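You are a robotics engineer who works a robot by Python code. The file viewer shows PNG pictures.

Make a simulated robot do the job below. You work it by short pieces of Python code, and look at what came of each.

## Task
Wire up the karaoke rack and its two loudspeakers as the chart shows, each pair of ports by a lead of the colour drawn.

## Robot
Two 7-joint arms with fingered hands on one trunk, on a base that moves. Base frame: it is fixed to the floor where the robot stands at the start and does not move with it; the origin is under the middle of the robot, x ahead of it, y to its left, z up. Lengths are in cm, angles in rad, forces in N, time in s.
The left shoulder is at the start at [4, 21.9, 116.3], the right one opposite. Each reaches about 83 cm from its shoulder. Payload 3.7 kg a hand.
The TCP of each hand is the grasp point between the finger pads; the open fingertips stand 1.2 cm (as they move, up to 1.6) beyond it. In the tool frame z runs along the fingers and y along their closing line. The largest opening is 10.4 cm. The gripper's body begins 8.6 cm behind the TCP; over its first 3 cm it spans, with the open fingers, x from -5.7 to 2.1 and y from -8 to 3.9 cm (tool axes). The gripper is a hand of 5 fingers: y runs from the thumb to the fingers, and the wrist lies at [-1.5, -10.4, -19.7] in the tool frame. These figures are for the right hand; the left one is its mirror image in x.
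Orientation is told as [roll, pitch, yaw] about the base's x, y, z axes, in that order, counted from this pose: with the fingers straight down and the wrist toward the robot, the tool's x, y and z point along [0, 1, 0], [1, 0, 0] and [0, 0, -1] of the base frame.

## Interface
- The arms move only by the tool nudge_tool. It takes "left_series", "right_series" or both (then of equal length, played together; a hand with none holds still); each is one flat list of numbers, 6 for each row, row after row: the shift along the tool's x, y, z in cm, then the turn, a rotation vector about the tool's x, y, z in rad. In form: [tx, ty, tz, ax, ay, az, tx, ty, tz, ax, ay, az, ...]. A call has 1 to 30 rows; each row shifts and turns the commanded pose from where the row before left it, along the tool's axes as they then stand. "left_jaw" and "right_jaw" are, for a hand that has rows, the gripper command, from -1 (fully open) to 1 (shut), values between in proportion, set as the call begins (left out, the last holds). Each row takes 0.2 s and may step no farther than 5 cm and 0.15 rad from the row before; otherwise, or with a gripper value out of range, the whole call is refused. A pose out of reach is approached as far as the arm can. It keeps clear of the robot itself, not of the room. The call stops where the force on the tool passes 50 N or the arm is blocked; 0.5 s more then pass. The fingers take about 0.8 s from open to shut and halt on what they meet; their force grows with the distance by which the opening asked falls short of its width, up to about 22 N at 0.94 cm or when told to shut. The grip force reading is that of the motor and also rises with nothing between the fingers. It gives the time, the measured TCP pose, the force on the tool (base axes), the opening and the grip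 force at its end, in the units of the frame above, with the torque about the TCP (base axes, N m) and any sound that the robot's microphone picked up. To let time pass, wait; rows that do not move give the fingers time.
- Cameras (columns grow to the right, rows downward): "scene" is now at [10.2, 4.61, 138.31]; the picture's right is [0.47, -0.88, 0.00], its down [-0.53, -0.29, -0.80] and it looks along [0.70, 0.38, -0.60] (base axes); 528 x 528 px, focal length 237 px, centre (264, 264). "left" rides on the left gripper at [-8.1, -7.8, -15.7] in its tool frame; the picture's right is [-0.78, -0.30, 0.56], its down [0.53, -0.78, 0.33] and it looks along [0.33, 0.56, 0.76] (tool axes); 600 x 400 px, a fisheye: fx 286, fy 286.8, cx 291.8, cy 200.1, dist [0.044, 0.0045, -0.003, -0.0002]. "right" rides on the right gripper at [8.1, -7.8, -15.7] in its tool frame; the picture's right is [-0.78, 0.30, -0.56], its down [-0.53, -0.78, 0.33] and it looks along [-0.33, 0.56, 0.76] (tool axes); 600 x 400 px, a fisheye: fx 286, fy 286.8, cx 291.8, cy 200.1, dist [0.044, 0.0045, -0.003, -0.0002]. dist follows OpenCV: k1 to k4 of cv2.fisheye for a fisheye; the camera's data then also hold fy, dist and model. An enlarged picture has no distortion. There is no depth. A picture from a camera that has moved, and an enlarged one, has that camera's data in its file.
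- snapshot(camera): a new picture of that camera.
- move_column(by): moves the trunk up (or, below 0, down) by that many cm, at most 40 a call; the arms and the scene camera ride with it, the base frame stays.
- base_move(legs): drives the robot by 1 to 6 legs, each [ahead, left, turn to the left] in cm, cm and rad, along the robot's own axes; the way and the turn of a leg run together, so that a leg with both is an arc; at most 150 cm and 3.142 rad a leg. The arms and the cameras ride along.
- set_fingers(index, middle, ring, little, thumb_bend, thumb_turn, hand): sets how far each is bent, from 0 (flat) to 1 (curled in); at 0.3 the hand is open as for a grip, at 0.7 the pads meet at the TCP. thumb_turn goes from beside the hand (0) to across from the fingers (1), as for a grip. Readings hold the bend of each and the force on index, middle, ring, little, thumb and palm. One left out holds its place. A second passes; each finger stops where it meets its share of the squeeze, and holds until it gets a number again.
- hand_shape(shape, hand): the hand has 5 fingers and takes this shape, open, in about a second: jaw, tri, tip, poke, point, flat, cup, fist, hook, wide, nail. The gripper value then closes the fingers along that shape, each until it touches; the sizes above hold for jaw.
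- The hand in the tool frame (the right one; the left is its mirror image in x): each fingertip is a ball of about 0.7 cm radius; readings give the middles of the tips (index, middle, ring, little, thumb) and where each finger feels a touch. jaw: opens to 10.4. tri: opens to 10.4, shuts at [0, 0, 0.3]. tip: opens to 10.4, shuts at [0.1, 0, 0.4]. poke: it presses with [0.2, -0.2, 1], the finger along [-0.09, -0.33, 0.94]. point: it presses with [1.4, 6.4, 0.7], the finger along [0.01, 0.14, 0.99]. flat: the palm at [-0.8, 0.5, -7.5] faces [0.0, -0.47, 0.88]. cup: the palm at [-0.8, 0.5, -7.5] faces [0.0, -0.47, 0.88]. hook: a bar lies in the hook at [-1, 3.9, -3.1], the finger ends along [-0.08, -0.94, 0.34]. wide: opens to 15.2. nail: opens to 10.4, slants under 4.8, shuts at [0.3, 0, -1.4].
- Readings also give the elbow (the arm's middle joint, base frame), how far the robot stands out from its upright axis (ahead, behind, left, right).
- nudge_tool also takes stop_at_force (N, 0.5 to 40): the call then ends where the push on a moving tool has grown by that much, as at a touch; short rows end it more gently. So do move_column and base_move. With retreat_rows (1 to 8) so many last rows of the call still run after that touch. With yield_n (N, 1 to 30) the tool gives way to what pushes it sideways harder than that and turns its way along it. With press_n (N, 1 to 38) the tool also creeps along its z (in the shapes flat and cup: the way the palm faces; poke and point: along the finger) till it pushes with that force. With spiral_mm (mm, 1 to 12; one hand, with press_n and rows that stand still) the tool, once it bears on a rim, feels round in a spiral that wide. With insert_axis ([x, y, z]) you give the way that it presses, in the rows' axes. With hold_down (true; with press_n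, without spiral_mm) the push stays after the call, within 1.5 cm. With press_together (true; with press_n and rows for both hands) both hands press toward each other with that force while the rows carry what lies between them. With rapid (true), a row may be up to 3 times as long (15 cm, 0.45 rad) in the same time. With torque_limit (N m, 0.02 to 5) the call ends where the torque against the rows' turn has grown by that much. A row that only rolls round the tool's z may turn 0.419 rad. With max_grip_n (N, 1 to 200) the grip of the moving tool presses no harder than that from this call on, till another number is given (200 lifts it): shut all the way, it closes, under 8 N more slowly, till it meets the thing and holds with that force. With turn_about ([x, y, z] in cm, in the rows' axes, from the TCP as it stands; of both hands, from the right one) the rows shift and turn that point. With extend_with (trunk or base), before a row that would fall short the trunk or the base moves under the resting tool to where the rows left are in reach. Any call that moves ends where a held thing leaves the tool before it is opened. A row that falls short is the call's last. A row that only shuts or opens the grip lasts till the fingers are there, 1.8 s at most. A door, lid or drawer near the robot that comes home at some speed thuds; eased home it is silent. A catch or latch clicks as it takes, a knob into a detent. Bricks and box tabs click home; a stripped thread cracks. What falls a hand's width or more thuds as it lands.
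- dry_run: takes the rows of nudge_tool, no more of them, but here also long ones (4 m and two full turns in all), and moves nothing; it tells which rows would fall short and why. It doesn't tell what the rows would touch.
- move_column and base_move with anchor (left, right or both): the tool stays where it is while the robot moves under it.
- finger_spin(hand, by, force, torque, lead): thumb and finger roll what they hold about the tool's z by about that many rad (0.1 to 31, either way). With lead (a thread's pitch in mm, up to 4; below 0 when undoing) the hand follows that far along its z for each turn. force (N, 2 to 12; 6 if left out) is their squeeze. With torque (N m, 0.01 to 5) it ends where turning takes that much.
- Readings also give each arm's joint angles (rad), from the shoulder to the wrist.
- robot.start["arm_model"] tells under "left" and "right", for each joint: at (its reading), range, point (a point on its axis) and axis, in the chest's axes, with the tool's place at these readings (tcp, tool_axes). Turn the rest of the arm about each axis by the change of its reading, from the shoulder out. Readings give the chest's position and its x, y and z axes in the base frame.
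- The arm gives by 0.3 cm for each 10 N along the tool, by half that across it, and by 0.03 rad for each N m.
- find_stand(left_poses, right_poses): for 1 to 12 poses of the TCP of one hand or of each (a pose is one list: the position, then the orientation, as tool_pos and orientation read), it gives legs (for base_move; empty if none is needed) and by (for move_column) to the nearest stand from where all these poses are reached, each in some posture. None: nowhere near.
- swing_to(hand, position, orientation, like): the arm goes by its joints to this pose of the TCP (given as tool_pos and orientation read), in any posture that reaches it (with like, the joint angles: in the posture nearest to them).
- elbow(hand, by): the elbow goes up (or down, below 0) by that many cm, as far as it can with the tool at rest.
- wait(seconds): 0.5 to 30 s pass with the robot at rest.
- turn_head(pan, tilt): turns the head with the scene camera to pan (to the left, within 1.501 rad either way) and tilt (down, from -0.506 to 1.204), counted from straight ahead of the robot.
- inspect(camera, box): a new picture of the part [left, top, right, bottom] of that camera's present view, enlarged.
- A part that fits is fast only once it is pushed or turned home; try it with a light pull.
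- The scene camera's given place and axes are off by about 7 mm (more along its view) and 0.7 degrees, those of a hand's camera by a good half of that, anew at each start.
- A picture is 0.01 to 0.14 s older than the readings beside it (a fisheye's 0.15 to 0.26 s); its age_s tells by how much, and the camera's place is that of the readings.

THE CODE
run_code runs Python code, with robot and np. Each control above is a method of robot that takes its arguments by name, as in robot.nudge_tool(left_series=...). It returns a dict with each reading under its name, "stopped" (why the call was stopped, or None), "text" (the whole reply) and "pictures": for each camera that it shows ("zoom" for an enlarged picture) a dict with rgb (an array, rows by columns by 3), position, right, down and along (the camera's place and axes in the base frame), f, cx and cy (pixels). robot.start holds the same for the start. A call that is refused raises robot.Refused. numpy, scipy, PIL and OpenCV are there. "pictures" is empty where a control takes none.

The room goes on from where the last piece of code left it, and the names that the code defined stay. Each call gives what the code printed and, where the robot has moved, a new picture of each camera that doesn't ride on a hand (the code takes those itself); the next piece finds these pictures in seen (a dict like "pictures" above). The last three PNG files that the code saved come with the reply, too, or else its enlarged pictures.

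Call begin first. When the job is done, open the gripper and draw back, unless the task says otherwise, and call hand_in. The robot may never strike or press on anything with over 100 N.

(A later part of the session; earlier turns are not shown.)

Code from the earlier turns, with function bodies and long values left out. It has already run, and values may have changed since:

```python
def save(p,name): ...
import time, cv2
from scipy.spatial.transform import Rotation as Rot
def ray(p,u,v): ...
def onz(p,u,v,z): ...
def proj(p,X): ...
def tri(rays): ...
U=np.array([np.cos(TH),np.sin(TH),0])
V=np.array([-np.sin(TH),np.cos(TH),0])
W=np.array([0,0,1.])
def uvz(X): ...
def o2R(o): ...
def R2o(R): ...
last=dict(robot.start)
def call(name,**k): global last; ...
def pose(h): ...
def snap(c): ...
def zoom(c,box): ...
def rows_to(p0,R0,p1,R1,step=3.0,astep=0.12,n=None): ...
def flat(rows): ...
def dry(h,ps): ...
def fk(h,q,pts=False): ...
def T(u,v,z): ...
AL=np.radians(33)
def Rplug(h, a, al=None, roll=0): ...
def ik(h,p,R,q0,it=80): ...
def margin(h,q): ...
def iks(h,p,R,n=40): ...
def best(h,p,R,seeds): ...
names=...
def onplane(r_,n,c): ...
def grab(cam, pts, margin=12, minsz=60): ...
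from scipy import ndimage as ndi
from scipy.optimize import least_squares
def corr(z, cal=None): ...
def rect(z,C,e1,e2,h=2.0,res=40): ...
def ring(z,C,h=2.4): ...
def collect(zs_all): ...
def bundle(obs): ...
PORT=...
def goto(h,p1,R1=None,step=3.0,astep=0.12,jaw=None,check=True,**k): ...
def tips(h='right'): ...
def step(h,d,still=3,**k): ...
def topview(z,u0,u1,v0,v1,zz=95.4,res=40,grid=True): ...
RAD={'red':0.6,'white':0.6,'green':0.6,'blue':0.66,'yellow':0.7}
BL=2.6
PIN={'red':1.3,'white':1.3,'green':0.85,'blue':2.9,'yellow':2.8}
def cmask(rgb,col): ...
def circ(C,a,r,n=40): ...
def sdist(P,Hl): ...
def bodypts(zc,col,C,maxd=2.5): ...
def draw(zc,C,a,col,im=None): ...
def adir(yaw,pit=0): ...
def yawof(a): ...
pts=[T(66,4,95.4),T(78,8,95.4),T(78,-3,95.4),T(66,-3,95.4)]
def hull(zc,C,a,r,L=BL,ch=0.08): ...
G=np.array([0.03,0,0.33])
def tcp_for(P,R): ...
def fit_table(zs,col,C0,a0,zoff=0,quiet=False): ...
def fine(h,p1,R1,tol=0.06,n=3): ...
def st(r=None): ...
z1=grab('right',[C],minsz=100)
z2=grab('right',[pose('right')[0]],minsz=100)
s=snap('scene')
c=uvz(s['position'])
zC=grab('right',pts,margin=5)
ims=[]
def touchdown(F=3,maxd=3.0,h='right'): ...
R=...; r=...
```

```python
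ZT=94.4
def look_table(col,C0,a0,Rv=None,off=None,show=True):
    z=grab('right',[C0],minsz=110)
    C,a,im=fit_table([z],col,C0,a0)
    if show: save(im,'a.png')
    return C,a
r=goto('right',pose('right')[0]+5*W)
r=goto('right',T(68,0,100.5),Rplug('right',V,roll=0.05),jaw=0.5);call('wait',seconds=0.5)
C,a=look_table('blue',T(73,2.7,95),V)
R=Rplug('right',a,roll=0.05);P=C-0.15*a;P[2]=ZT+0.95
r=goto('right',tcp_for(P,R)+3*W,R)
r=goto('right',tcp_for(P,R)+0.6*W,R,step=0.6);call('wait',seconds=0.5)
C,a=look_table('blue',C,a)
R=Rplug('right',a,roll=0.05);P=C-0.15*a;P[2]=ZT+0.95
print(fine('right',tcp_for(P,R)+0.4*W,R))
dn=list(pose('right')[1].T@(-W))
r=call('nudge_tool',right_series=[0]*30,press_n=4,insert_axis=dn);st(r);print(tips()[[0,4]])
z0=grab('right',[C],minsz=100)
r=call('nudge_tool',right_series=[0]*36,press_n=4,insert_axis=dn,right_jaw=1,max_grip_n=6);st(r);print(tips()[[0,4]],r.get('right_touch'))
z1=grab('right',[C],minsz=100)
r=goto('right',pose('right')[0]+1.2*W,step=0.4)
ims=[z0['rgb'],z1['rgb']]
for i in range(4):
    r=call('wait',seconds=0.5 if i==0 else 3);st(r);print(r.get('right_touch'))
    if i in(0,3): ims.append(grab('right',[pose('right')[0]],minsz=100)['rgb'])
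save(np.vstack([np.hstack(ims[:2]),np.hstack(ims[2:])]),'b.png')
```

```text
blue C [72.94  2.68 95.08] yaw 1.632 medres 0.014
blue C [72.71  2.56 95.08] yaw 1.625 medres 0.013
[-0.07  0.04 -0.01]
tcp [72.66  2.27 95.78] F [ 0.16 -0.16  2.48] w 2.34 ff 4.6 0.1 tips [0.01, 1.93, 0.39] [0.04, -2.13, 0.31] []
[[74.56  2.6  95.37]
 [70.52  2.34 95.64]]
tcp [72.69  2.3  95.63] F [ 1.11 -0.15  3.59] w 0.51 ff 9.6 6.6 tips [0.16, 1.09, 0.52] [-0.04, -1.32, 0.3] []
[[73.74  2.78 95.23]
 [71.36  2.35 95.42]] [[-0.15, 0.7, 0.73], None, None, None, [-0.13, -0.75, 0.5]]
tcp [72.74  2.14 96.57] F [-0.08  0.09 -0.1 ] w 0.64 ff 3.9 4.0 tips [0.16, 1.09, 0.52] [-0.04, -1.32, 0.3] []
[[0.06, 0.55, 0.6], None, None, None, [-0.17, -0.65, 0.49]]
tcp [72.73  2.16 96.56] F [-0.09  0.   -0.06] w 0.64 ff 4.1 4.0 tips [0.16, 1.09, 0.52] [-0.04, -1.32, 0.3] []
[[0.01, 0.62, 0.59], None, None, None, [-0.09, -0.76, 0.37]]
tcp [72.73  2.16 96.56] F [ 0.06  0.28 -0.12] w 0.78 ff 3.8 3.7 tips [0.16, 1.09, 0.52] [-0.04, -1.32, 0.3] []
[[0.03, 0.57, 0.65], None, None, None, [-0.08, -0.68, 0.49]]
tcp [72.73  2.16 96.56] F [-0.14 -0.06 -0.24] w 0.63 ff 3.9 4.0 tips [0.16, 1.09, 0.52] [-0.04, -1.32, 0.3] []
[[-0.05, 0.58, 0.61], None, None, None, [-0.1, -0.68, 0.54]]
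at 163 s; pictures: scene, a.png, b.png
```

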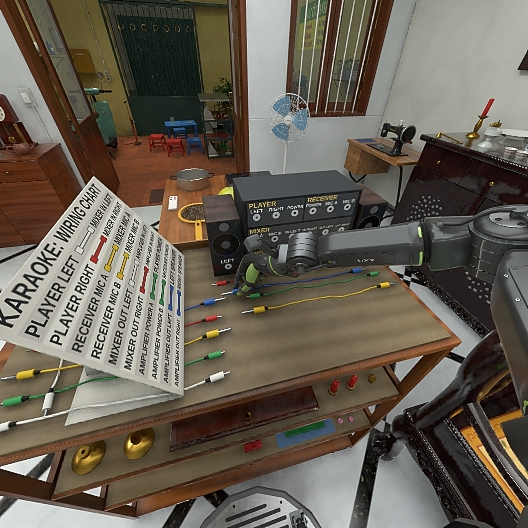

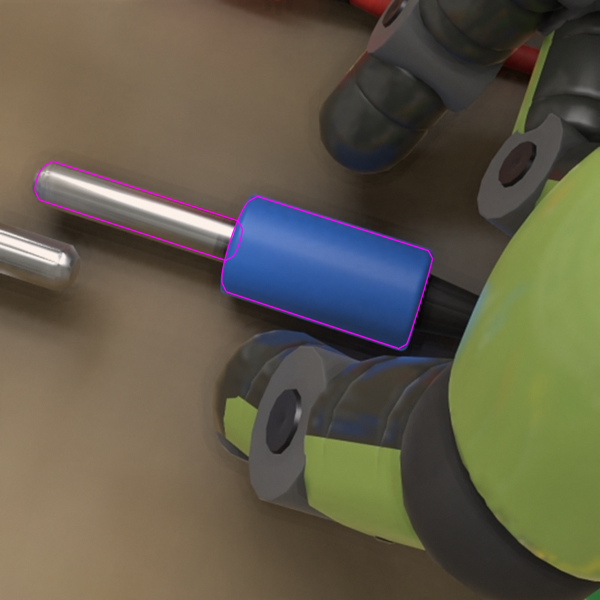

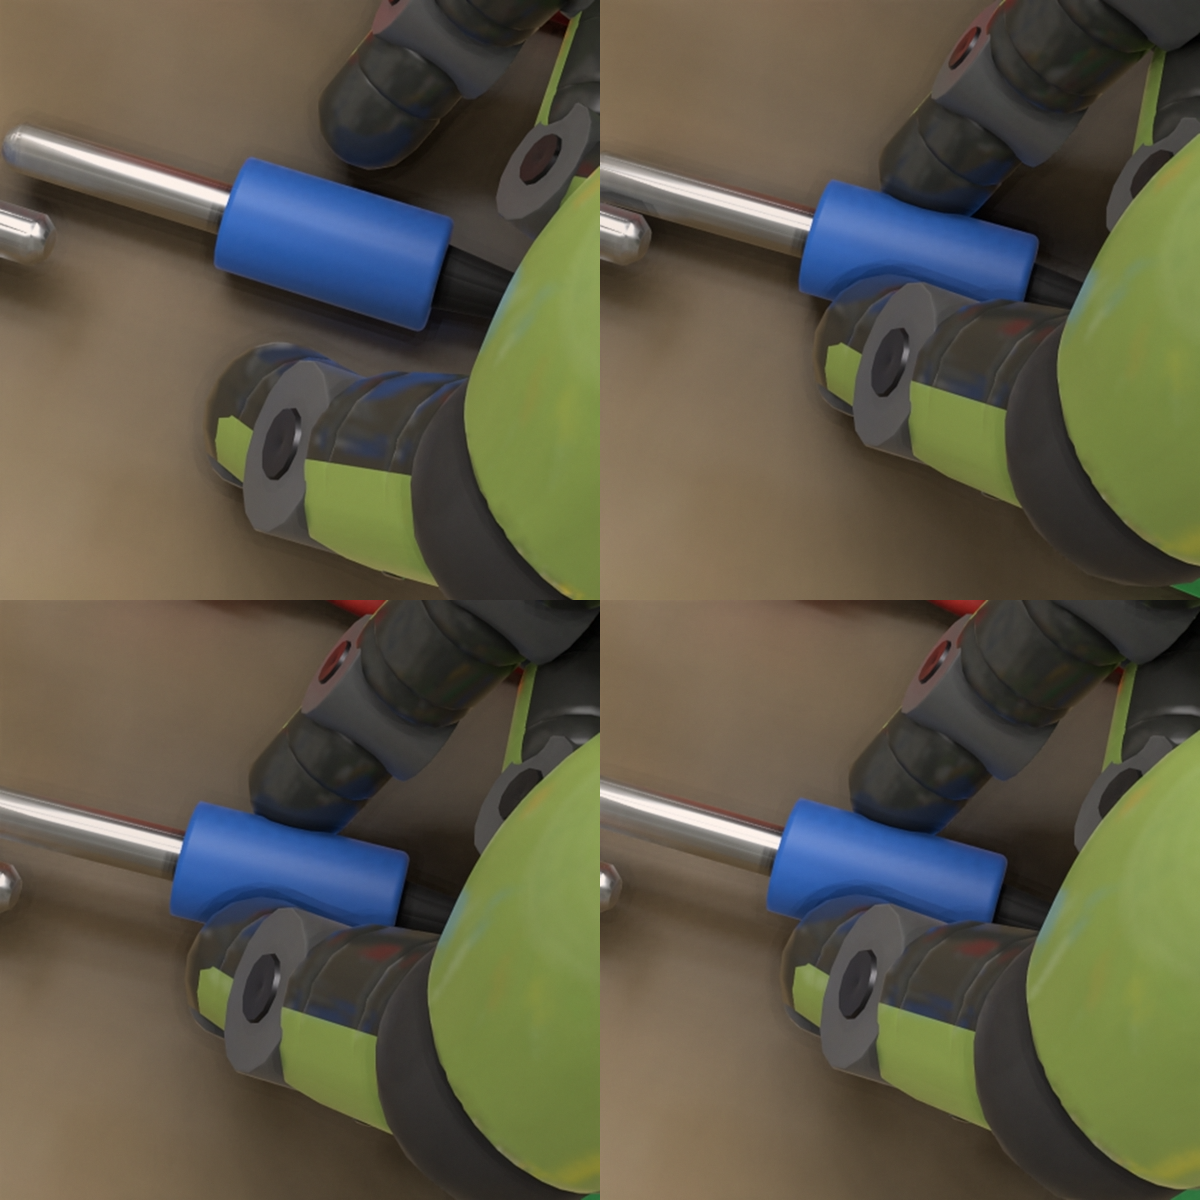

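```python
ims=[]
def handzoom(sz=130):
    p,R=pose('right');a_=R@np.array([np.cos(AL),0,np.sin(AL)])
    return grab('right',[p+R@G+0.9*a_],minsz=sz)
for F in [10,15]:
    r=call('nudge_tool',right_series=[0]*12,right_jaw=1,max_grip_n=F)
    for i in range(3):
        r=call('wait',seconds=0.5 if i==0 else 2);st(r);print(r.get('right_touch'))
        z=handzoom(110);ims.append(z['rgb'])
        m=cmask(z['rgb'],'blue');print(F,np.array(ndi.center_of_mass(m)),m.sum())
r=call('nudge_tool',right_series=[0]*12,right_jaw=1,max_grip_n=8);st(r)
save(np.vstack([np.hstack(ims[:3]),np.hstack(ims[3:])]),'b.png')
```

```text
tcp [72.73  2.16 96.56] F [-0.7  -0.25  0.19] w 0.45 ff 5.4 5.5 tips [0.16, 1.09, 0.52] [0.01, -1.27, 0.45] []
[[-0.04, 0.6, 0.61], None, None, None, [-0.08, -0.68, 0.5]]
10 [281.74 366.84] 15297
tcp [72.73  2.16 96.56] F [ 0.09 -0.14 -0.2 ] w 0.45 ff 5.4 5.5 tips [0.16, 1.09, 0.52] [0.01, -1.27, 0.45] []
[[0.0, 0.62, 0.59], None, None, None, [-0.13, -0.69, 0.49]]
10 [281.78 366.76] 15279
tcp [72.73  2.16 96.56] F [ 0.12  0.13 -0.1 ] w 0.51 ff 5.5 5.5 tips [0.16, 1.09, 0.52] [-0.07, -1.34, 0.31] []
[[0.02, 0.49, 0.54], None, None, None, [-0.16, -0.74, 0.47]]
10 [284.29 371.79] 15851
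tcp [72.73  2.16 96.56] F [0.13 0.07 0.05] w 0.58 ff 7.1 7.2 tips [0.16, 1.09, 0.52] [-0.05, -1.17, 0.29] []
[[-0.04, 0.65, 0.57], None, None, None, [-0.1, -0.73, 0.44]]
15 [280.92 371.79] 15623
tcp [72.73  2.16 96.56] F [-0.    0.15 -0.1 ] w 0.58 ff 7.2 7.2 tips [0.16, 1.09, 0.52] [-0.05, -1.17, 0.29] []
[[0.03, 0.6, 0.59], None, None, None, [-0.14, -0.76, 0.51]]
15 [280.2  372.62] 15810
tcp [72.73  2.16 96.56] F [ 0.06 -0.03  0.  ] w 0.58 ff 7.2 7.3 tips [0.16, 1.09, 0.52] [-0.05, -1.17, 0.29] []
[[-0.03, 0.57, 0.65], None, None, None, [-0.12, -0.75, 0.47]]
15 [280.72 372.06] 15666
tcp [72.73  2.16 96.56] F [ 0.02  0.04 -0.12] w 0.43 ff 4.6 4.4 tips [0.16, 1.09, 0.52] [0.09, -1.15, 0.27] []
at 175 s; pictures: scene, b.png
```

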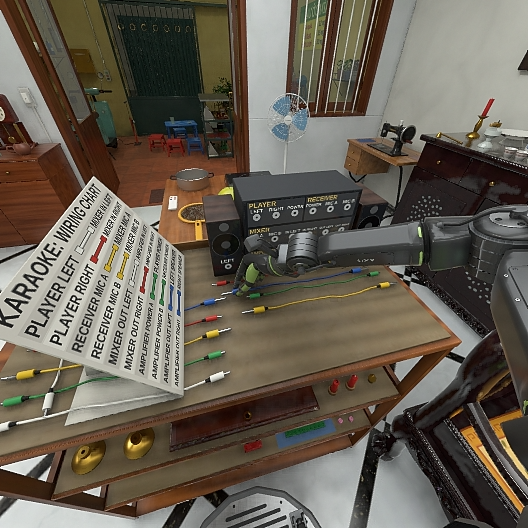

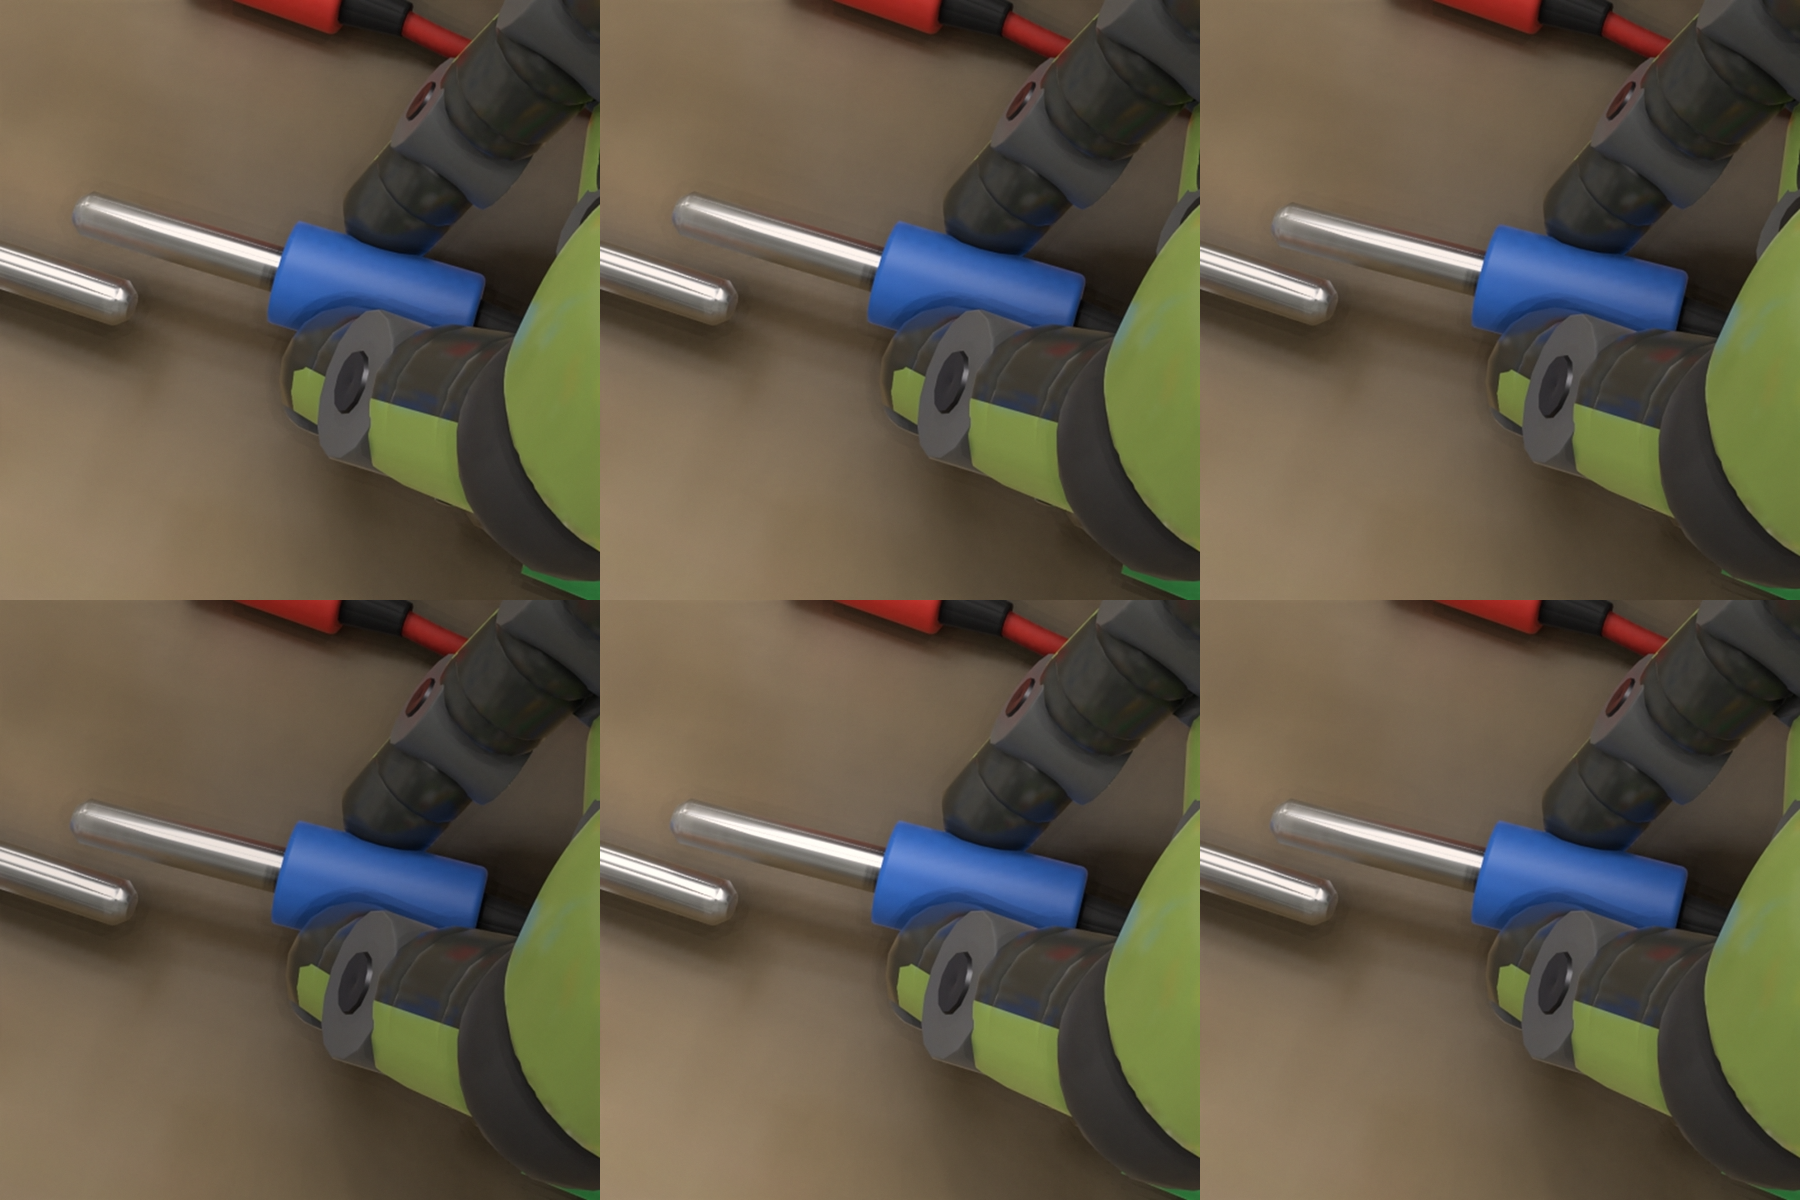

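```python
def hullpts(P,tol=1.2):
    Hl=cv2.convexHull(P.astype(np.float32))[:,0].astype(float)
    return P[sdist(P,Hl)>-tol]
def bodypts2(zc,col,C,a):
    # colour pixels near the expected body
    sc=zc['f']/((C-zc['position'])@zc['along']);m=cmask(zc['rgb'],col).astype(np.uint8)
    roi=np.zeros_like(m);cv2.fillConvexPoly(roi,np.round(hull(zc,C,a,RAD[col]+0.55,BL+1.2)).astype(np.int32),1)
    k=max(3,int(0.14*sc)|1);m=cv2.morphologyEx(m&roi,cv2.MORPH_OPEN,cv2.getStructuringElement(cv2.MORPH_ELLIPSE,(k,k)))
    lab,n=ndi.label(m)
    if n==0: return None,sc
    core=np.zeros_like(m);cv2.fillConvexPoly(core,np.round(hull(zc,C,a,RAD[col],BL)).astype(np.int32),1)
    sz=ndi.sum(core,lab,range(1,n+1));mm=(lab==1+np.argmax(sz)).astype(np.uint8)
    P=max(cv2.findContours(mm,cv2.RETR_EXTERNAL,cv2.CHAIN_APPROX_NONE)[0],key=len)[:,0].astype(float)
    return hullpts(P,max(1.2,0.02*sc)),sc
# plug frame in the tool: columns forward, left, up
def PF(al=None):
    al=AL if al is None else al
    return np.array([[np.cos(al),0,np.sin(al)],[0,-1,0],[np.sin(al),0,-np.cos(al)]]).T
def inhand(x,p,R):
    F=R@PF();C=p+R@G+F@x[:3];a=F@np.array([np.cos(x[4])*np.cos(x[3]),np.cos(x[4])*np.sin(x[3]),np.sin(x[4])]);return C,a
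def fit_hand(zs,col,x0,sig=(1,0.3,0.08,0.5,0.15),xp=None):
    zcs=[corr(z) for z in zs];xp=np.array(x0 if xp is None else xp,float);x=np.r_[x0,np.zeros(2*len(zs))]
    for it in range(2):
        D=[bodypts2(zc,col,*inhand(x,zc['tp'],zc['tR'])) for zc in zcs]
        def res(x):
            o=[]
            for j,(zc,(P,sc)) in enumerate(zip(zcs,D)):
                off=x[5+2*j:7+2*j];o+=list(off/(0.002 if zc['cam']=='right' else 0.3))
                if P is None: continue
                C,a=inhand(x,zc['tp'],zc['tR']);P=P[::max(1,len(P)//100)]
                e=(sdist(P+off*sc,hull(zc,C,a,RAD[col]))+0.5)/sc/0.025
                o+=list(np.sign(e)*np.sqrt(np.log1p(e**2))*0.5)
            return np.array(o+list((x[:5]-xp)/np.array(sig)))
        x=least_squares(res,x).x
    ims=[]
    for j,(zc,(P,sc)) in enumerate(zip(zcs,D)):
        C,a=inhand(x,zc['tp'],zc['tR']);zz=dict(zc);zz['cx']-=x[5+2*j]*sc;zz['cy']-=x[6+2*j]*sc
        im=draw(zz,C,a,col)
        if P is not None:
            for q in P[::3]: im[int(q[1]),int(q[0])]=(0,255,0)
        ims.append(cv2.resize(im,(600,600)))
    print('in hand',np.round(x,3).tolist())
    return x[:5],np.hstack(ims)
def scenezoom(sz=60):
    p,R=pose('right');z=grab('scene',[p+R@G+R@PF()[:,0]*1.0],minsz=sz);z['tp'],z['tR']=p,R;return z
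r=call('nudge_tool',right_series=[0]*6,right_jaw=1,max_grip_n=12)
r=goto('right',pose('right')[0]+4*W,step=0.8)
r=goto('right',T(68,-3,105),Rplug('right',V,roll=0.45),step=1.5);call('wait',seconds=0.5);st()
zh=handzoom(110);zs=scenezoom(50)
x0=np.array([0.15,0,-0.25,0,0])
x,im=fit_hand([zh],'blue',x0)
x,im=fit_hand([zh,zs],'blue',x0);save(im,'a.png')
```

```text
tcp [ 67.92  -3.04 105.06] F [ 0.37 -0.09  0.12] w 0.42 ff 5.4 5.2 tips [0.16, 1.09, 0.52] [0.09, -1.15, 0.27] []
in hand [0.073, 0.174, -0.224, 0.066, 0.067, 0.0, 0.0]
in hand [0.057, 0.183, -0.208, 0.047, 0.029, -0.0, 0.0, 0.067, -0.045]
at 179 s; pictures: scene, a.png
```

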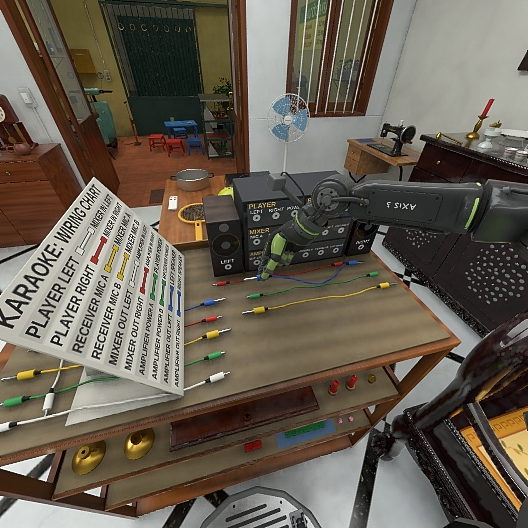

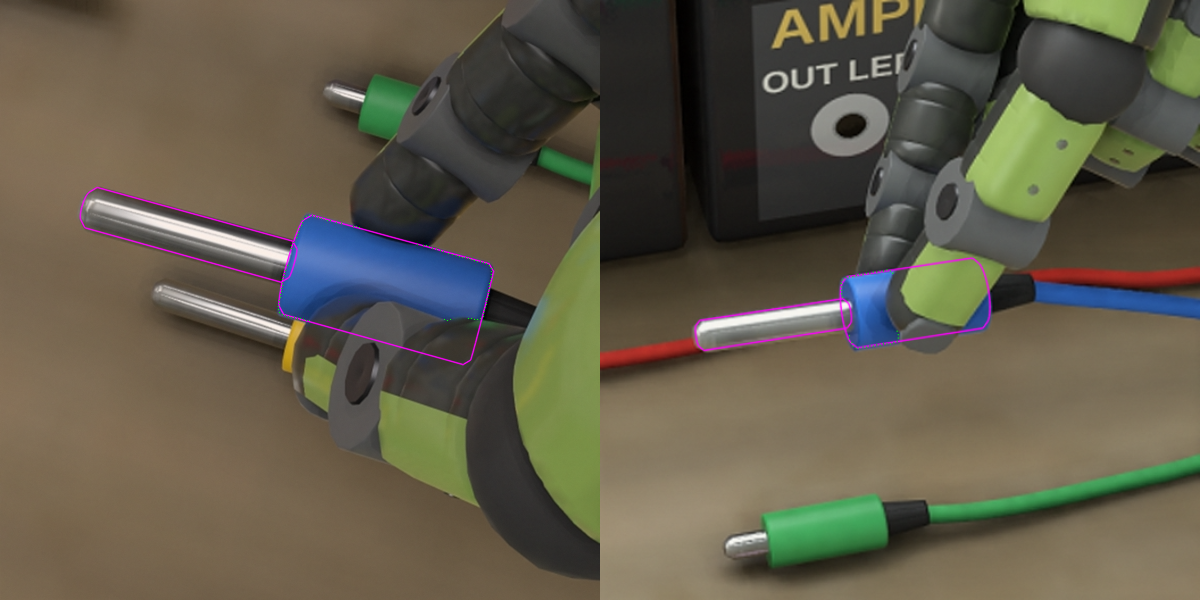

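```python
NF=np.array([np.cos(0.2576),np.sin(0.2576),0]);LF=np.cross(W,NF)
def pose_for(x,col,tip,adir_=None,roll=0):
    # tool pose that puts the pin's tip at tip, pointing along adir_
    adir_=NF if adir_ is None else adir_
    R=Rplug('right',adir_,roll=roll);C,a=inhand(x,np.zeros(3),R)
    ax=np.cross(a,adir_);R=Rot.from_rotvec(ax/np.linalg.norm(ax)*np.arcsin(np.linalg.norm(ax))).as_matrix()@R
    C,a=inhand(x,np.zeros(3),R);return tip-(C+a*(BL/2+PIN[col])),R
def rack_pose(verbose=True,skip=()):
    # tool pose refined on the port rings seen by the hand camera
    s=snap('right');s=dict(s);s['cam']='right';s['tp'],s['tR']=pose('right');q=proj(corr(s),np.array([PORT[n] for n in names]))
    ob=[]
    for i,n in enumerate(names):
        if n in skip or n in done: continue
        d=PORT[n]-s['position']
        if not(20<q[i,0]<580 and 20<q[i,1]<380) or (d@NF)/np.linalg.norm(d)<0.16: continue
        z=grab('right',[PORT[n]],minsz=max(50,286*5/np.linalg.norm(d)));zc=corr(z);b,im=ring(zc,PORT[n],2.0)
        if b is not None and np.linalg.norm(b[0]-PORT[n])<1.2 and 2.6<b[1]<3.8: ob.append((n,ray(zc,*proj(zc,b[0]))))
    p,R=pose('right')
    def res(y):
        D=Rot.from_rotvec(y[3:]).as_matrix();o=[]
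        for n,(o_,d) in ob:
            o2=p+y[:3]+D@(o_-p);o+=list(np.cross(PORT[n]-o2,D@d)/0.03)
        return np.array(o+list(y[:3]/0.15)+list(y[3:]/0.004))
    s_=least_squares(res,np.zeros(6),loss='soft_l1');y=s_.x
    if verbose: print('rings',[n for n,_ in ob],'shift',uvz(y[:3]),'rot',np.round(y[3:],4).tolist(),'res',round(np.abs(s_.fun[:-6]).mean()*0.03,3) if ob else None)
    return p+y[:3],Rot.from_rotvec(y[3:]).as_matrix()@R
done=set()
def portview(n,col,x,pR=None,sz=130):
    p,R=pose('right');C,a=inhand(x,p,R)
    z=grab('right',[PORT[n],C-a*1.5],margin=22);zc=corr(z);im=draw(zc,C,a,col)
    q=proj(zc,circ(PORT[n],NF,1.0));cv2.polylines(im,[np.round(q*16).astype(np.int32)],True,(0,255,255),1,cv2.LINE_AA,4)
    return im
port='AM_OR';col='blue'
r=goto('right',T(64,-14,103),Rplug('right',U+V),step=2)
p,R=pose_for(x,col,PORT[port]-NF*5+3*W);r=goto('right',p,R,step=2)
p,R=pose_for(x,col,PORT[port]-NF*1.5);r=goto('right',p,R,step=1);print(fine('right',p,R));st()
zh=handzoom(110);x2,im=fit_hand([zh],col,x,sig=(1,0.3,0.04,0.5,0.03))
pr,Rr=rack_pose();C,a=inhand(x2,pr,Rr);print('tip-port',uvz(C+a*(BL/2+PIN[col])-PORT[port]),uvz(a))
save(np.hstack([im,portview(port,col,x2)]),'a.png');save(snap('right'),'b.png')
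```

```text
[0.03 0.02 0.02]
tcp [ 74.93 -29.75  98.47] F [-0.03  0.31 -0.14] w 0.54 ff 6.0 5.8 tips [0.12, 1.07, 0.51] [0.08, -1.22, 0.32] []
in hand [0.062, 0.156, -0.21, 0.018, 0.042, 0.0, -0.0]
rings ['RC_A', 'RC_B', 'MX_IR', 'MX_OL', 'MX_OR', 'AM_PA', 'AM_PB', 'AM_OR', 'SP_R'] shift [ 0.08  0.17 -0.  ] rot [0.0006, -0.0021, -0.0005] res 0.003
tip-port [-1.39  0.07  0.08] [ 1.   -0.03  0.01]
at 187 s; pictures: scene, a.png, b.png
```

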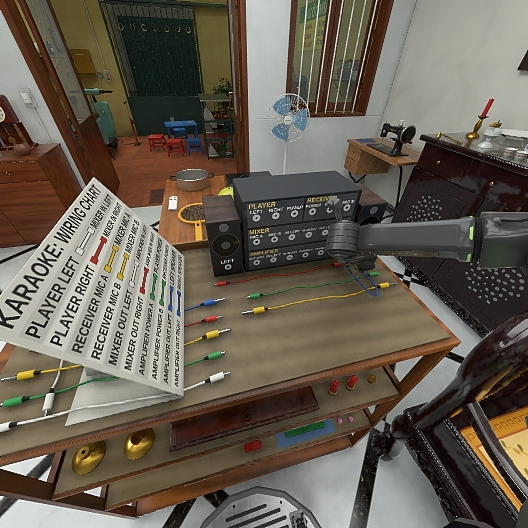

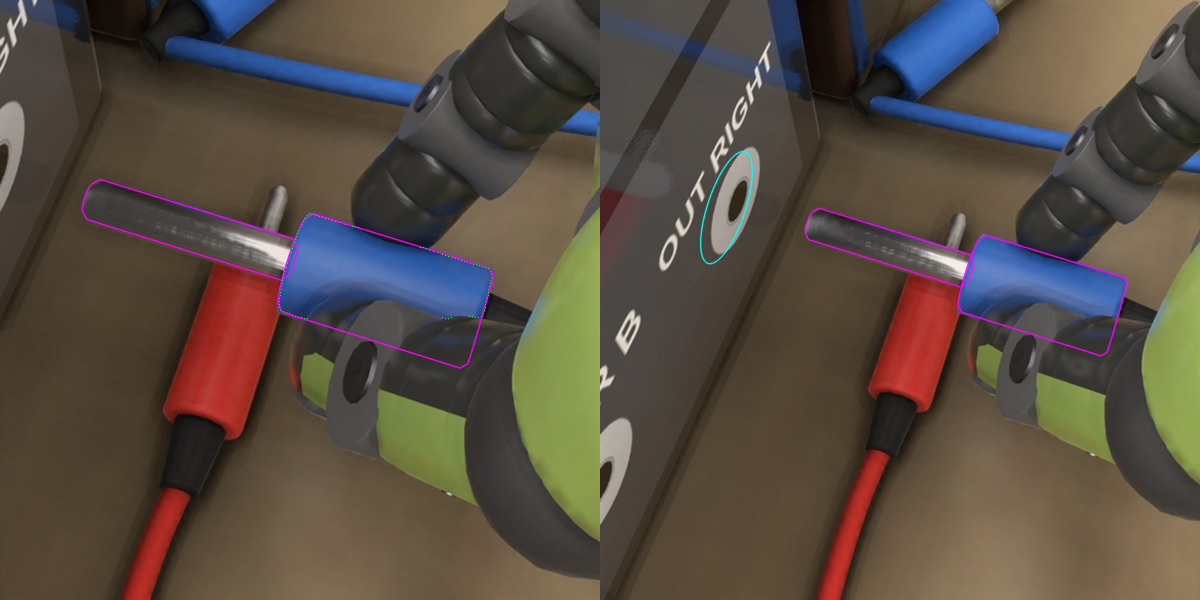

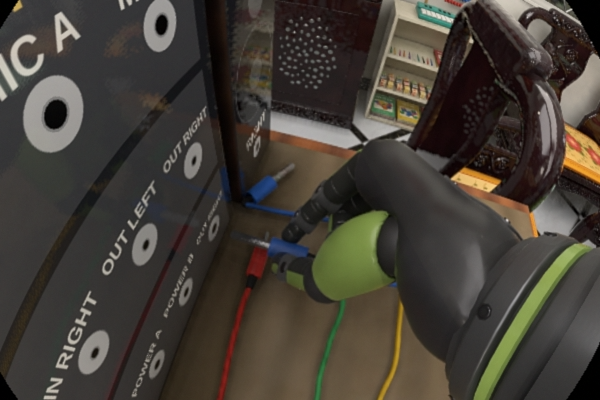

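```python
def align(port,col,x,gap=0.8,skip=()):
    pr,Rr=rack_pose(skip=skip);p,R=pose('right')
    pt,Rt=pose_for(x,col,PORT[port]-NF*gap)
    p1=p+(pt-pr);R1=Rt@Rr.T@R
    rows=rows_to(p,R,p1,R1,0.5,0.05)+[[0]*6]*2
    call('nudge_tool',right_series=flat(rows))
def check(port,col,x,refit=True,verbose=False):
    if refit: x,im=fit_hand([handzoom(110)],col,x,sig=(1,0.3,0.04,0.5,0.03))
    pr,Rr=rack_pose(verbose);C,a=inhand(x,pr,Rr);d=C+a*(BL/2+PIN[col])-PORT[port];e=np.array([d@NF,d@LF,d[2]])
    print('tip-port',e,'dir',np.array([a@NF,a@LF,a[2]]));return x,e
x=x2;align(port,col,x,0.5);x,e=check(port,col,x)
for i in range(8):
    p,R=pose('right')
    r=call('nudge_tool',right_series=flat([list(R.T@NF*0.15)+[0,0,0]]*2+[[0]*6]*3),stop_at_force=4);st(r)
    if r['stopped'] or abs(np.array(r.get('right_mean force',r['right_wrist_force']))@NF)>2.5: break
x2,e=check(port,col,x);save(portview(port,col,x2),'a.png')
```

```text
rings ['RC_A', 'RC_B', 'MX_IR', 'MX_OL', 'MX_OR', 'AM_PA', 'AM_PB', 'AM_OR', 'SP_R'] shift [ 0.08  0.17 -0.  ] rot [0.0005, -0.0021, -0.0005] res 0.003
in hand [0.119, 0.161, -0.233, 0.001, 0.038, 0.0, -0.0]
tip-port [-0.47 -0.12  0.21] dir [ 1.   -0.02 -0.  ]
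tcp [ 76.21 -29.87  98.39] F [ 0.11  0.02 -0.02] w 0.52 ff 5.6 5.7 tips [0.12, 1.07, 0.51] [-0.12, -1.13, 0.31] []
tcp [ 76.43 -29.84  98.5 ] F [-0.19  0.01 -0.16] w 0.48 ff 5.4 5.5 tips [0.12, 1.07, 0.51] [0.02, -1.26, 0.23] []
tcp [ 76.76 -29.86  98.54] F [-0.29  0.14 -0.13] w 0.43 ff 5.5 5.5 tips [0.12, 1.07, 0.51] [0.02, -1.26, 0.23] []
tcp [ 77.17 -29.82  98.56] F [0.07 0.53 0.05] w 0.53 ff 5.5 5.8 tips [0.1, 1.02, 0.35] [0.04, -1.2, 0.31] []
tcp [ 77.28 -29.91  98.4 ] F [-2.01  0.7   0.34] w 0.41 ff 10.8 11.1 tips [0.1, 1.02, 0.35] [0.0, -1.08, 0.21] []
tcp [ 77.48 -29.84  98.53] F [-3.72  0.32  0.52] w 0.43 ff 10.8 11.0 tips [0.1, 1.02, 0.35] [-0.06, -1.14, 0.28] []
in hand [0.083, 0.186, -0.253, 0.051, 0.052, 0.0, -0.0]
tip-port [1.02 0.07 0.21] dir [1.   0.02 0.01]
at 196 s; pictures: scene, a.png
```

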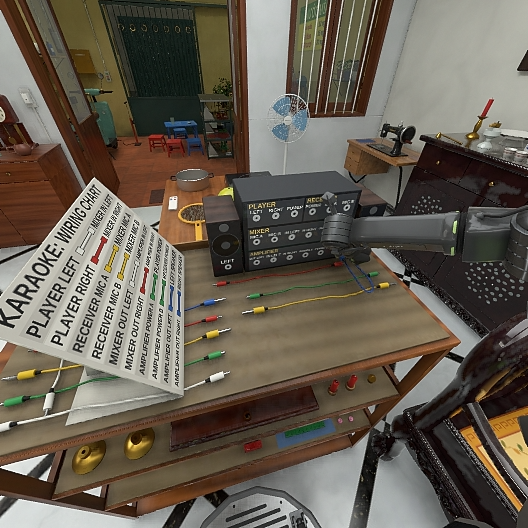

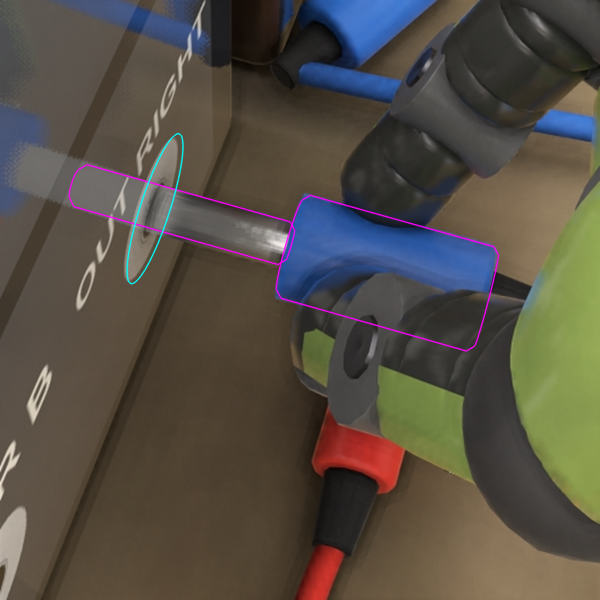

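```python
def Fax(r): return -np.array(r.get('right_mean force',r['right_wrist_force']))@NF
for i in range(12):
    p,R=pose('right')
    r=call('nudge_tool',right_series=flat([list(R.T@NF*0.1)+[0,0,0]]*2+[[0]*6]*3),stop_at_force=8);st(r)
    if r['stopped'] or Fax(r)>9: break
print(r['text'][-500:])
x2,e=check(port,col,x2);save(portview(port,col,x2),'a.png')
```

```text
tcp [ 77.67 -29.93  98.85] F [-4.28  1.02  3.21] w 0.43 ff 5.9 7.2 tips [0.32, 0.48, 0.26] [0.09, -0.73, 0.18] []
tcp [ 78.   -29.91  98.96] F [-3.67  0.53  5.74] w 0.4 ff 4.1 4.6 tips [0.18, 0.59, 0.37] [-0.01, -0.71, 0.14] []
tcp [ 78.13 -29.87  98.91] F [-4.5   0.25  5.72] w 0.4 ff 8.7 10.7 tips [0.18, 0.59, 0.37] [-0.01, -0.71, 0.14] []
tcp [ 78.35 -29.96  98.86] F [-3.49  0.15  6.13] w 0.38 ff 5.1 4.7 tips [0.29, 0.5, 0.33] [-0.01, -0.71, 0.14] []
tcp [ 78.52 -29.95  98.92] F [-5.09  0.64  7.11] w 0.41 ff 5.5 6.4 tips [0.29, 0.5, 0.33] [-0.11, -0.72, 0.25] []
tcp [ 78.97 -29.9   98.91] F [-2.12  1.8   5.06] w 0.44 ff 0.0 5.6 tips [0.12, 0.23, 0.3] [0.03, -0.64, 0.22] []
tcp [ 79.12 -29.82  98.7 ] F [0.89 0.92 2.92] w 0.14 ff 2.7 3.8 tips [0.12, 0.23, 0.3] [0.12, -0.57, 0.19] []
tcp [ 79.22 -29.91  98.64] F [-0.27  0.77  2.61] w 0.0 ff 0.0 0.0 tips [0.3, 0.12, 0.28] [0.03, -0.49, 0.16] []
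tcp [ 79.55 -29.84  98.77] F [-1.31  2.05  3.8 ] w 0.0 ff 0.0 0.1 tips [0.16, 0.14, 0.28] [-0.12, -0.5, 0.21] []
tcp [ 79.62 -30.    98.87] F [-2.52  2.11  5.18] w 0.0 ff 0.0 0.0 tips [0.16, 0.14, 0.28] [-0.03, -0.36, 0.18] []
tcp [ 79.66 -30.    98.88] F [-5.12  2.07  5.36] w 0.0 ff 0.0 0.0 tips [0.16, 0.14, 0.28] [-0.19, -0.34, 0.17] []
tcp [ 79.67 -30.    98.88] F [-6.37  2.1   4.68] w 0.0 ff 0.0 0.0 tips [0.16, 0.14, 0.28] [-0.19, -0.34, 0.17] []
-3.66, -0.59, -7.05], [-0.19, -0.34, 0.17]]
right_joint angles: [1.761, 0.782, -2.082, 1.461, -2.224, 1.363, -0.513]
right_elbow: [52.02, -20.57, 124.85]
right joints allow a turn about the tool's z of: [4.014, -0.873]
trunk travel left (down, up): [-44.8, 2.4]
robot x, y, heading: [14.15, 13.59, 0.258]
stands out: [63.4, 30.9, 51.2, 50.6]
chest position: [14.46, 13.95, 121.26]
chest axes: [[0.9666, 0.2564, 0.0011], [-0.2564, 0.9666, -0.0006], [-0.0012, 0.0003, 1.0]]
head pan, tilt: [-0.25, 0.7]
in hand [0.083, 0.186, -0.253, 0.051, 0.052, 0.0, 0.0]
tip-port [3.2  0.02 0.5 ] dir [1.   0.03 0.01]
at 211 s; pictures: scene, a.png
```

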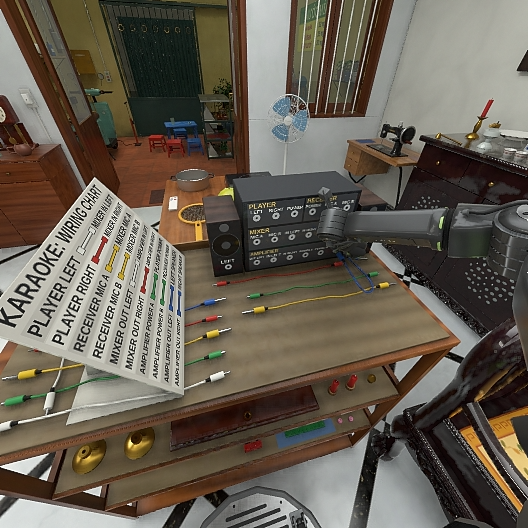

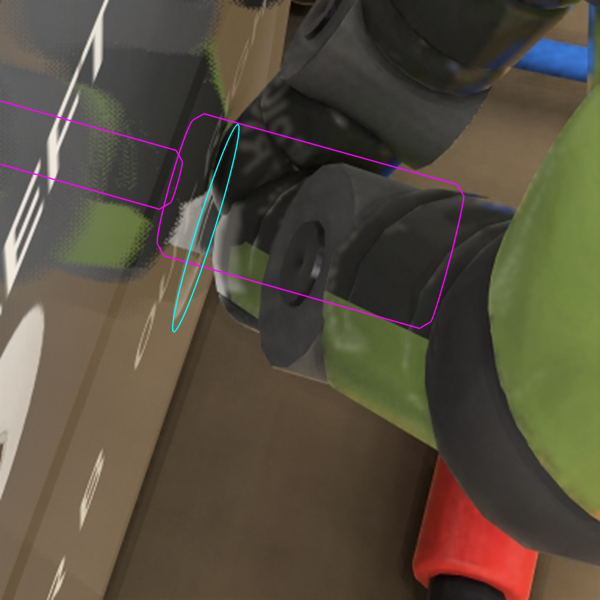

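```python
p,R=pose('right')
r=goto('right',p-0.4*NF+0.3*W,R,step=0.3,check=False)
r=call('nudge_tool',right_series=[0]*18,right_jaw=0.5);st(r)
r=goto('right',p-2*NF+3*W,R,step=0.6);
r=goto('right',T(71,-27,104),Rplug('right',U+0.8*V,np.radians(45)),step=1.5);call('wait',seconds=0.5)
z1=grab('right',[PORT[port],PORT[port]-6*NF],margin=20);save(z1,'a.png')
r=goto('right',T(62,-12,112),Rplug('right',U+0.8*V,np.radians(33)),step=3);call('wait',seconds=0.5)
z2=grab('scene',[PORT[port],PORT[port]-6*NF],minsz=50);save(z2,'b.png')
z3=grab('scene',[PORT[port],T(55,-40,95),T(60,-15,95)],minsz=50);save(z3,'c.png')
```

```text
tcp [ 79.72 -30.03  98.85] F [0.   0.09 0.82] w 2.86 ff 0.0 0.0 tips [0.08, 2.06, 0.36] [-0.02, -2.13, 0.28] []
at 221 s; pictures: scene, a.png, b.png, c.png
```

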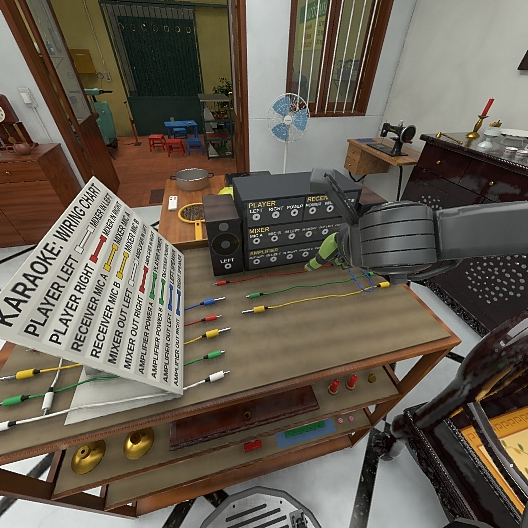

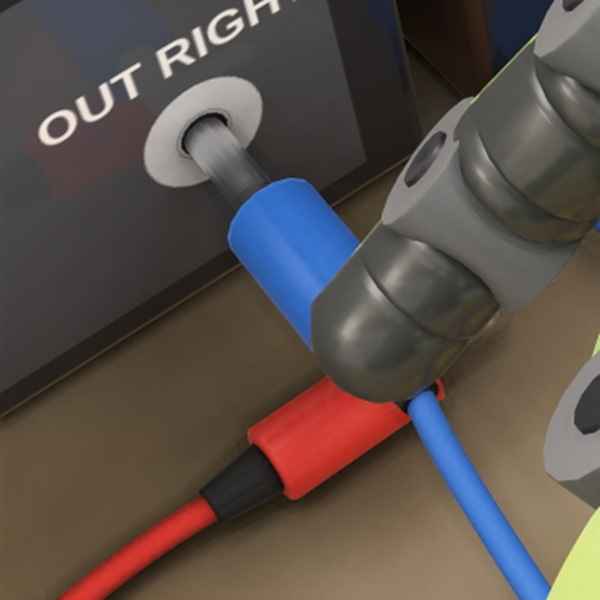

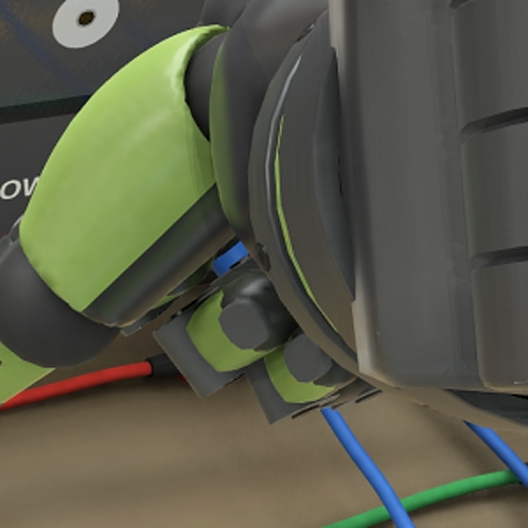

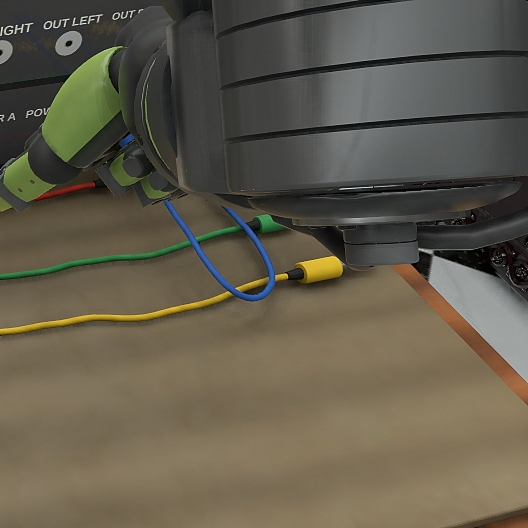

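```python
def fit_port(zs,col,port,d0=1.5):
    # plug with its pin in the port: gap between body and ring, yaw, pitch, small offsets
    zcs=[corr(z) for z in zs];x=np.r_[d0,0,0,0,0]
    def mk(x):
        a=np.cos(x[2])*(np.cos(x[1])*NF+np.sin(x[1])*LF)+np.sin(x[2])*W;return PORT[port]+x[3]*LF+x[4]*W-a*(x[0]+BL/2),a
    for it in range(3):
        D=[bodypts2(zc,col,*mk(x)) for zc in zcs]
        def res(x):
            o=[]
            for zc,(P,sc) in zip(zcs,D):
                if P is None: continue
                P=P[::max(1,len(P)//100)];e=(sdist(P,hull(zc,*mk(x),RAD[col]))+0.5)/sc/(0.025 if it==2 else 0.1)
                o+=list(np.sign(e)*np.sqrt(np.log1p(e**2))*0.5)
            return np.array(o+[(x[0]-d0)/2,x[1]/0.1,x[2]/0.1,x[3]/0.1,x[4]/0.1])
        x=least_squares(res,x).x
    ims=[]
    for zc in zcs:
        im=draw(zc,*mk(x),col);q=proj(zc,circ(PORT[port],NF,1.0));cv2.polylines(im,[np.round(q*16).astype(np.int32)],True,(0,255,255),1,cv2.LINE_AA,4);ims.append(cv2.resize(im,(600,600)))
    print(port,'gap,yaw,pitch,dv,dz',np.round(x,3).tolist());return x,np.hstack(ims)
r=goto('right',T(70,-22,110),Rplug('right',U+0.3*V,np.radians(33)),step=3)
r=goto('right',T(76,-27,104),Rplug('right',U,np.radians(33)),step=3);call('wait',seconds=0.5)
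z1=grab('right',[PORT[port],PORT[port]-6*NF],margin=20)
r=goto('right',T(66,-27,116),Rplug('right',U+V,np.radians(10)),step=3)
r=goto('right',T(62,-32,124),Rplug('right',U+2*V,np.radians(0)),step=3);call('wait',seconds=0.5)
z2=grab('scene',[PORT[port],PORT[port]-6*NF],minsz=44)
xx,im=fit_port([z1,z2],col,port);save(im,'a.png')
z3=grab('scene',[PORT[port]+3*W,T(55,-42,95),T(60,-15,95)],minsz=50);save(z3,'c.png')
```

```text
AM_OR gap,yaw,pitch,dv,dz [1.844, 0.02, 0.113, -0.076, 0.104]
at 230 s; pictures: scene, a.png, c.png
```

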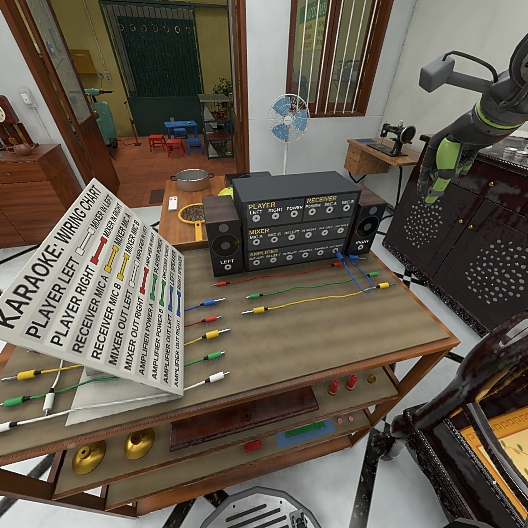

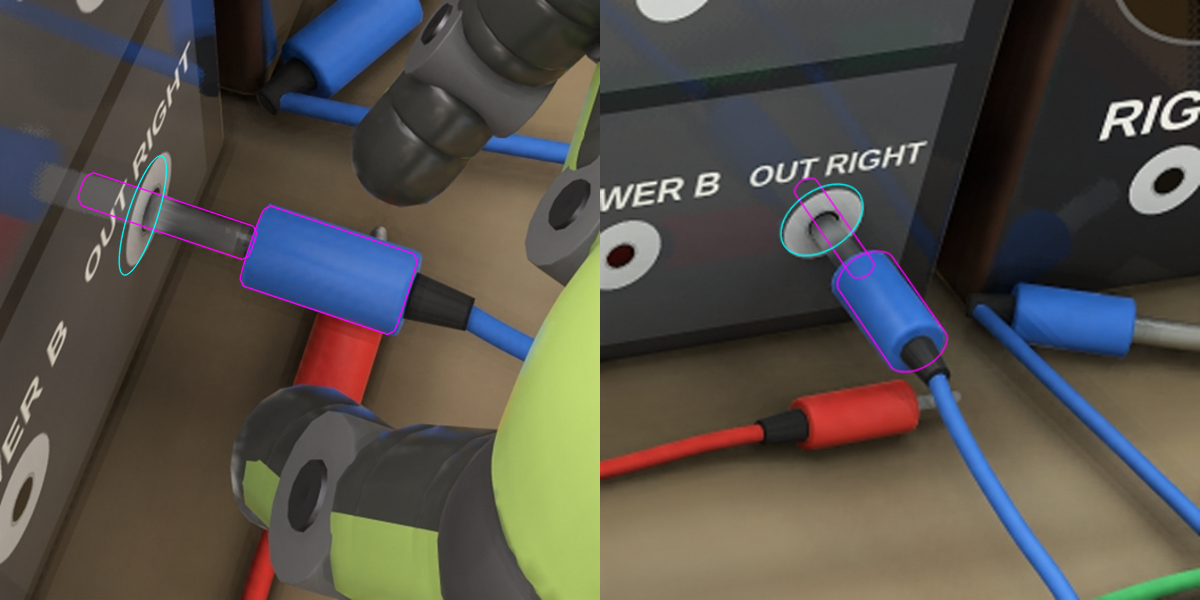

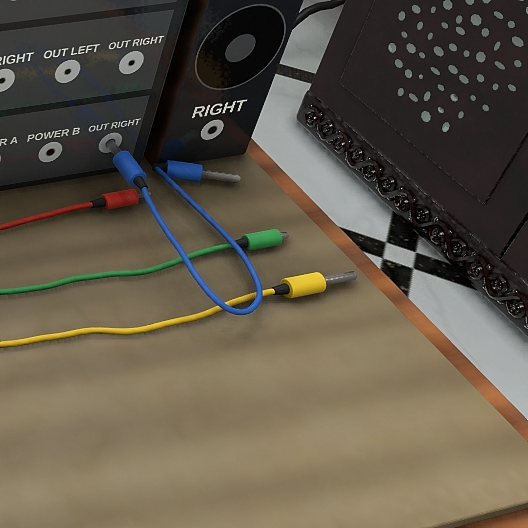

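```python
a=np.cos(xx[2])*(np.cos(xx[1])*NF+np.sin(xx[1])*LF)+np.sin(xx[2])*W;C=PORT[port]+xx[3]*LF+xx[4]*W-a*(xx[0]+BL/2)
xg=np.array([0.3,0.1,0.35,0,0.0])
R=Rplug('right',a);p=C-R@G-R@PF()@xg[:3]
r=goto('right',T(68,-28,110),Rplug('right',U+0.5*V),step=3)
r=goto('right',p+4*W-1*NF,R,step=2,jaw=0.45)
print(fine('right',p+2*W,R))
r=goto('right',p,R,step=0.4,stop_at_force=3);print(fine('right',p,R));st()
z0=handzoom(110)
r=call('nudge_tool',right_series=[0]*30,right_jaw=1,max_grip_n=15);st(r);print(r.get('right_touch'))
r=call('wait',seconds=1);st(r);print(r.get('right_touch'))
x,im=fit_hand([handzoom(110)],col,xg,sig=(1,0.3,0.15,0.5,0.05))
save(np.hstack([z0['rgb'],im]),'a.png')
```

```text
[ 0.16  0.03 -0.12]
[-0.01 -0.04 -0.05]
tcp [ 77.24 -29.89  97.53] F [-0.16  0.08  0.14] w 3.03 ff 0.0 0.1 tips [0.03, 2.08, 0.44] [-0.02, -2.19, 0.31] []
tcp [ 77.2  -29.91  97.53] F [-0.2   0.03  0.29] w 0.86 ff 10.7 11.0 tips [0.13, 0.9, 0.42] [0.02, -1.29, 0.13] []
[[0.33, 0.45, 0.21], None, None, None, [0.15, -0.81, 0.12]]
tcp [ 77.2  -29.91  97.53] F [-0.84 -0.31  0.08] w 0.85 ff 10.6 10.9 tips [0.13, 0.9, 0.42] [0.02, -1.29, 0.13] []
[[0.36, 0.48, 0.21], None, None, None, [0.15, -0.84, 0.08]]
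in hand [0.37, 0.054, 0.575, 0.032, -0.038, -0.0, 0.0]
at 241 s; pictures: scene, a.png
```

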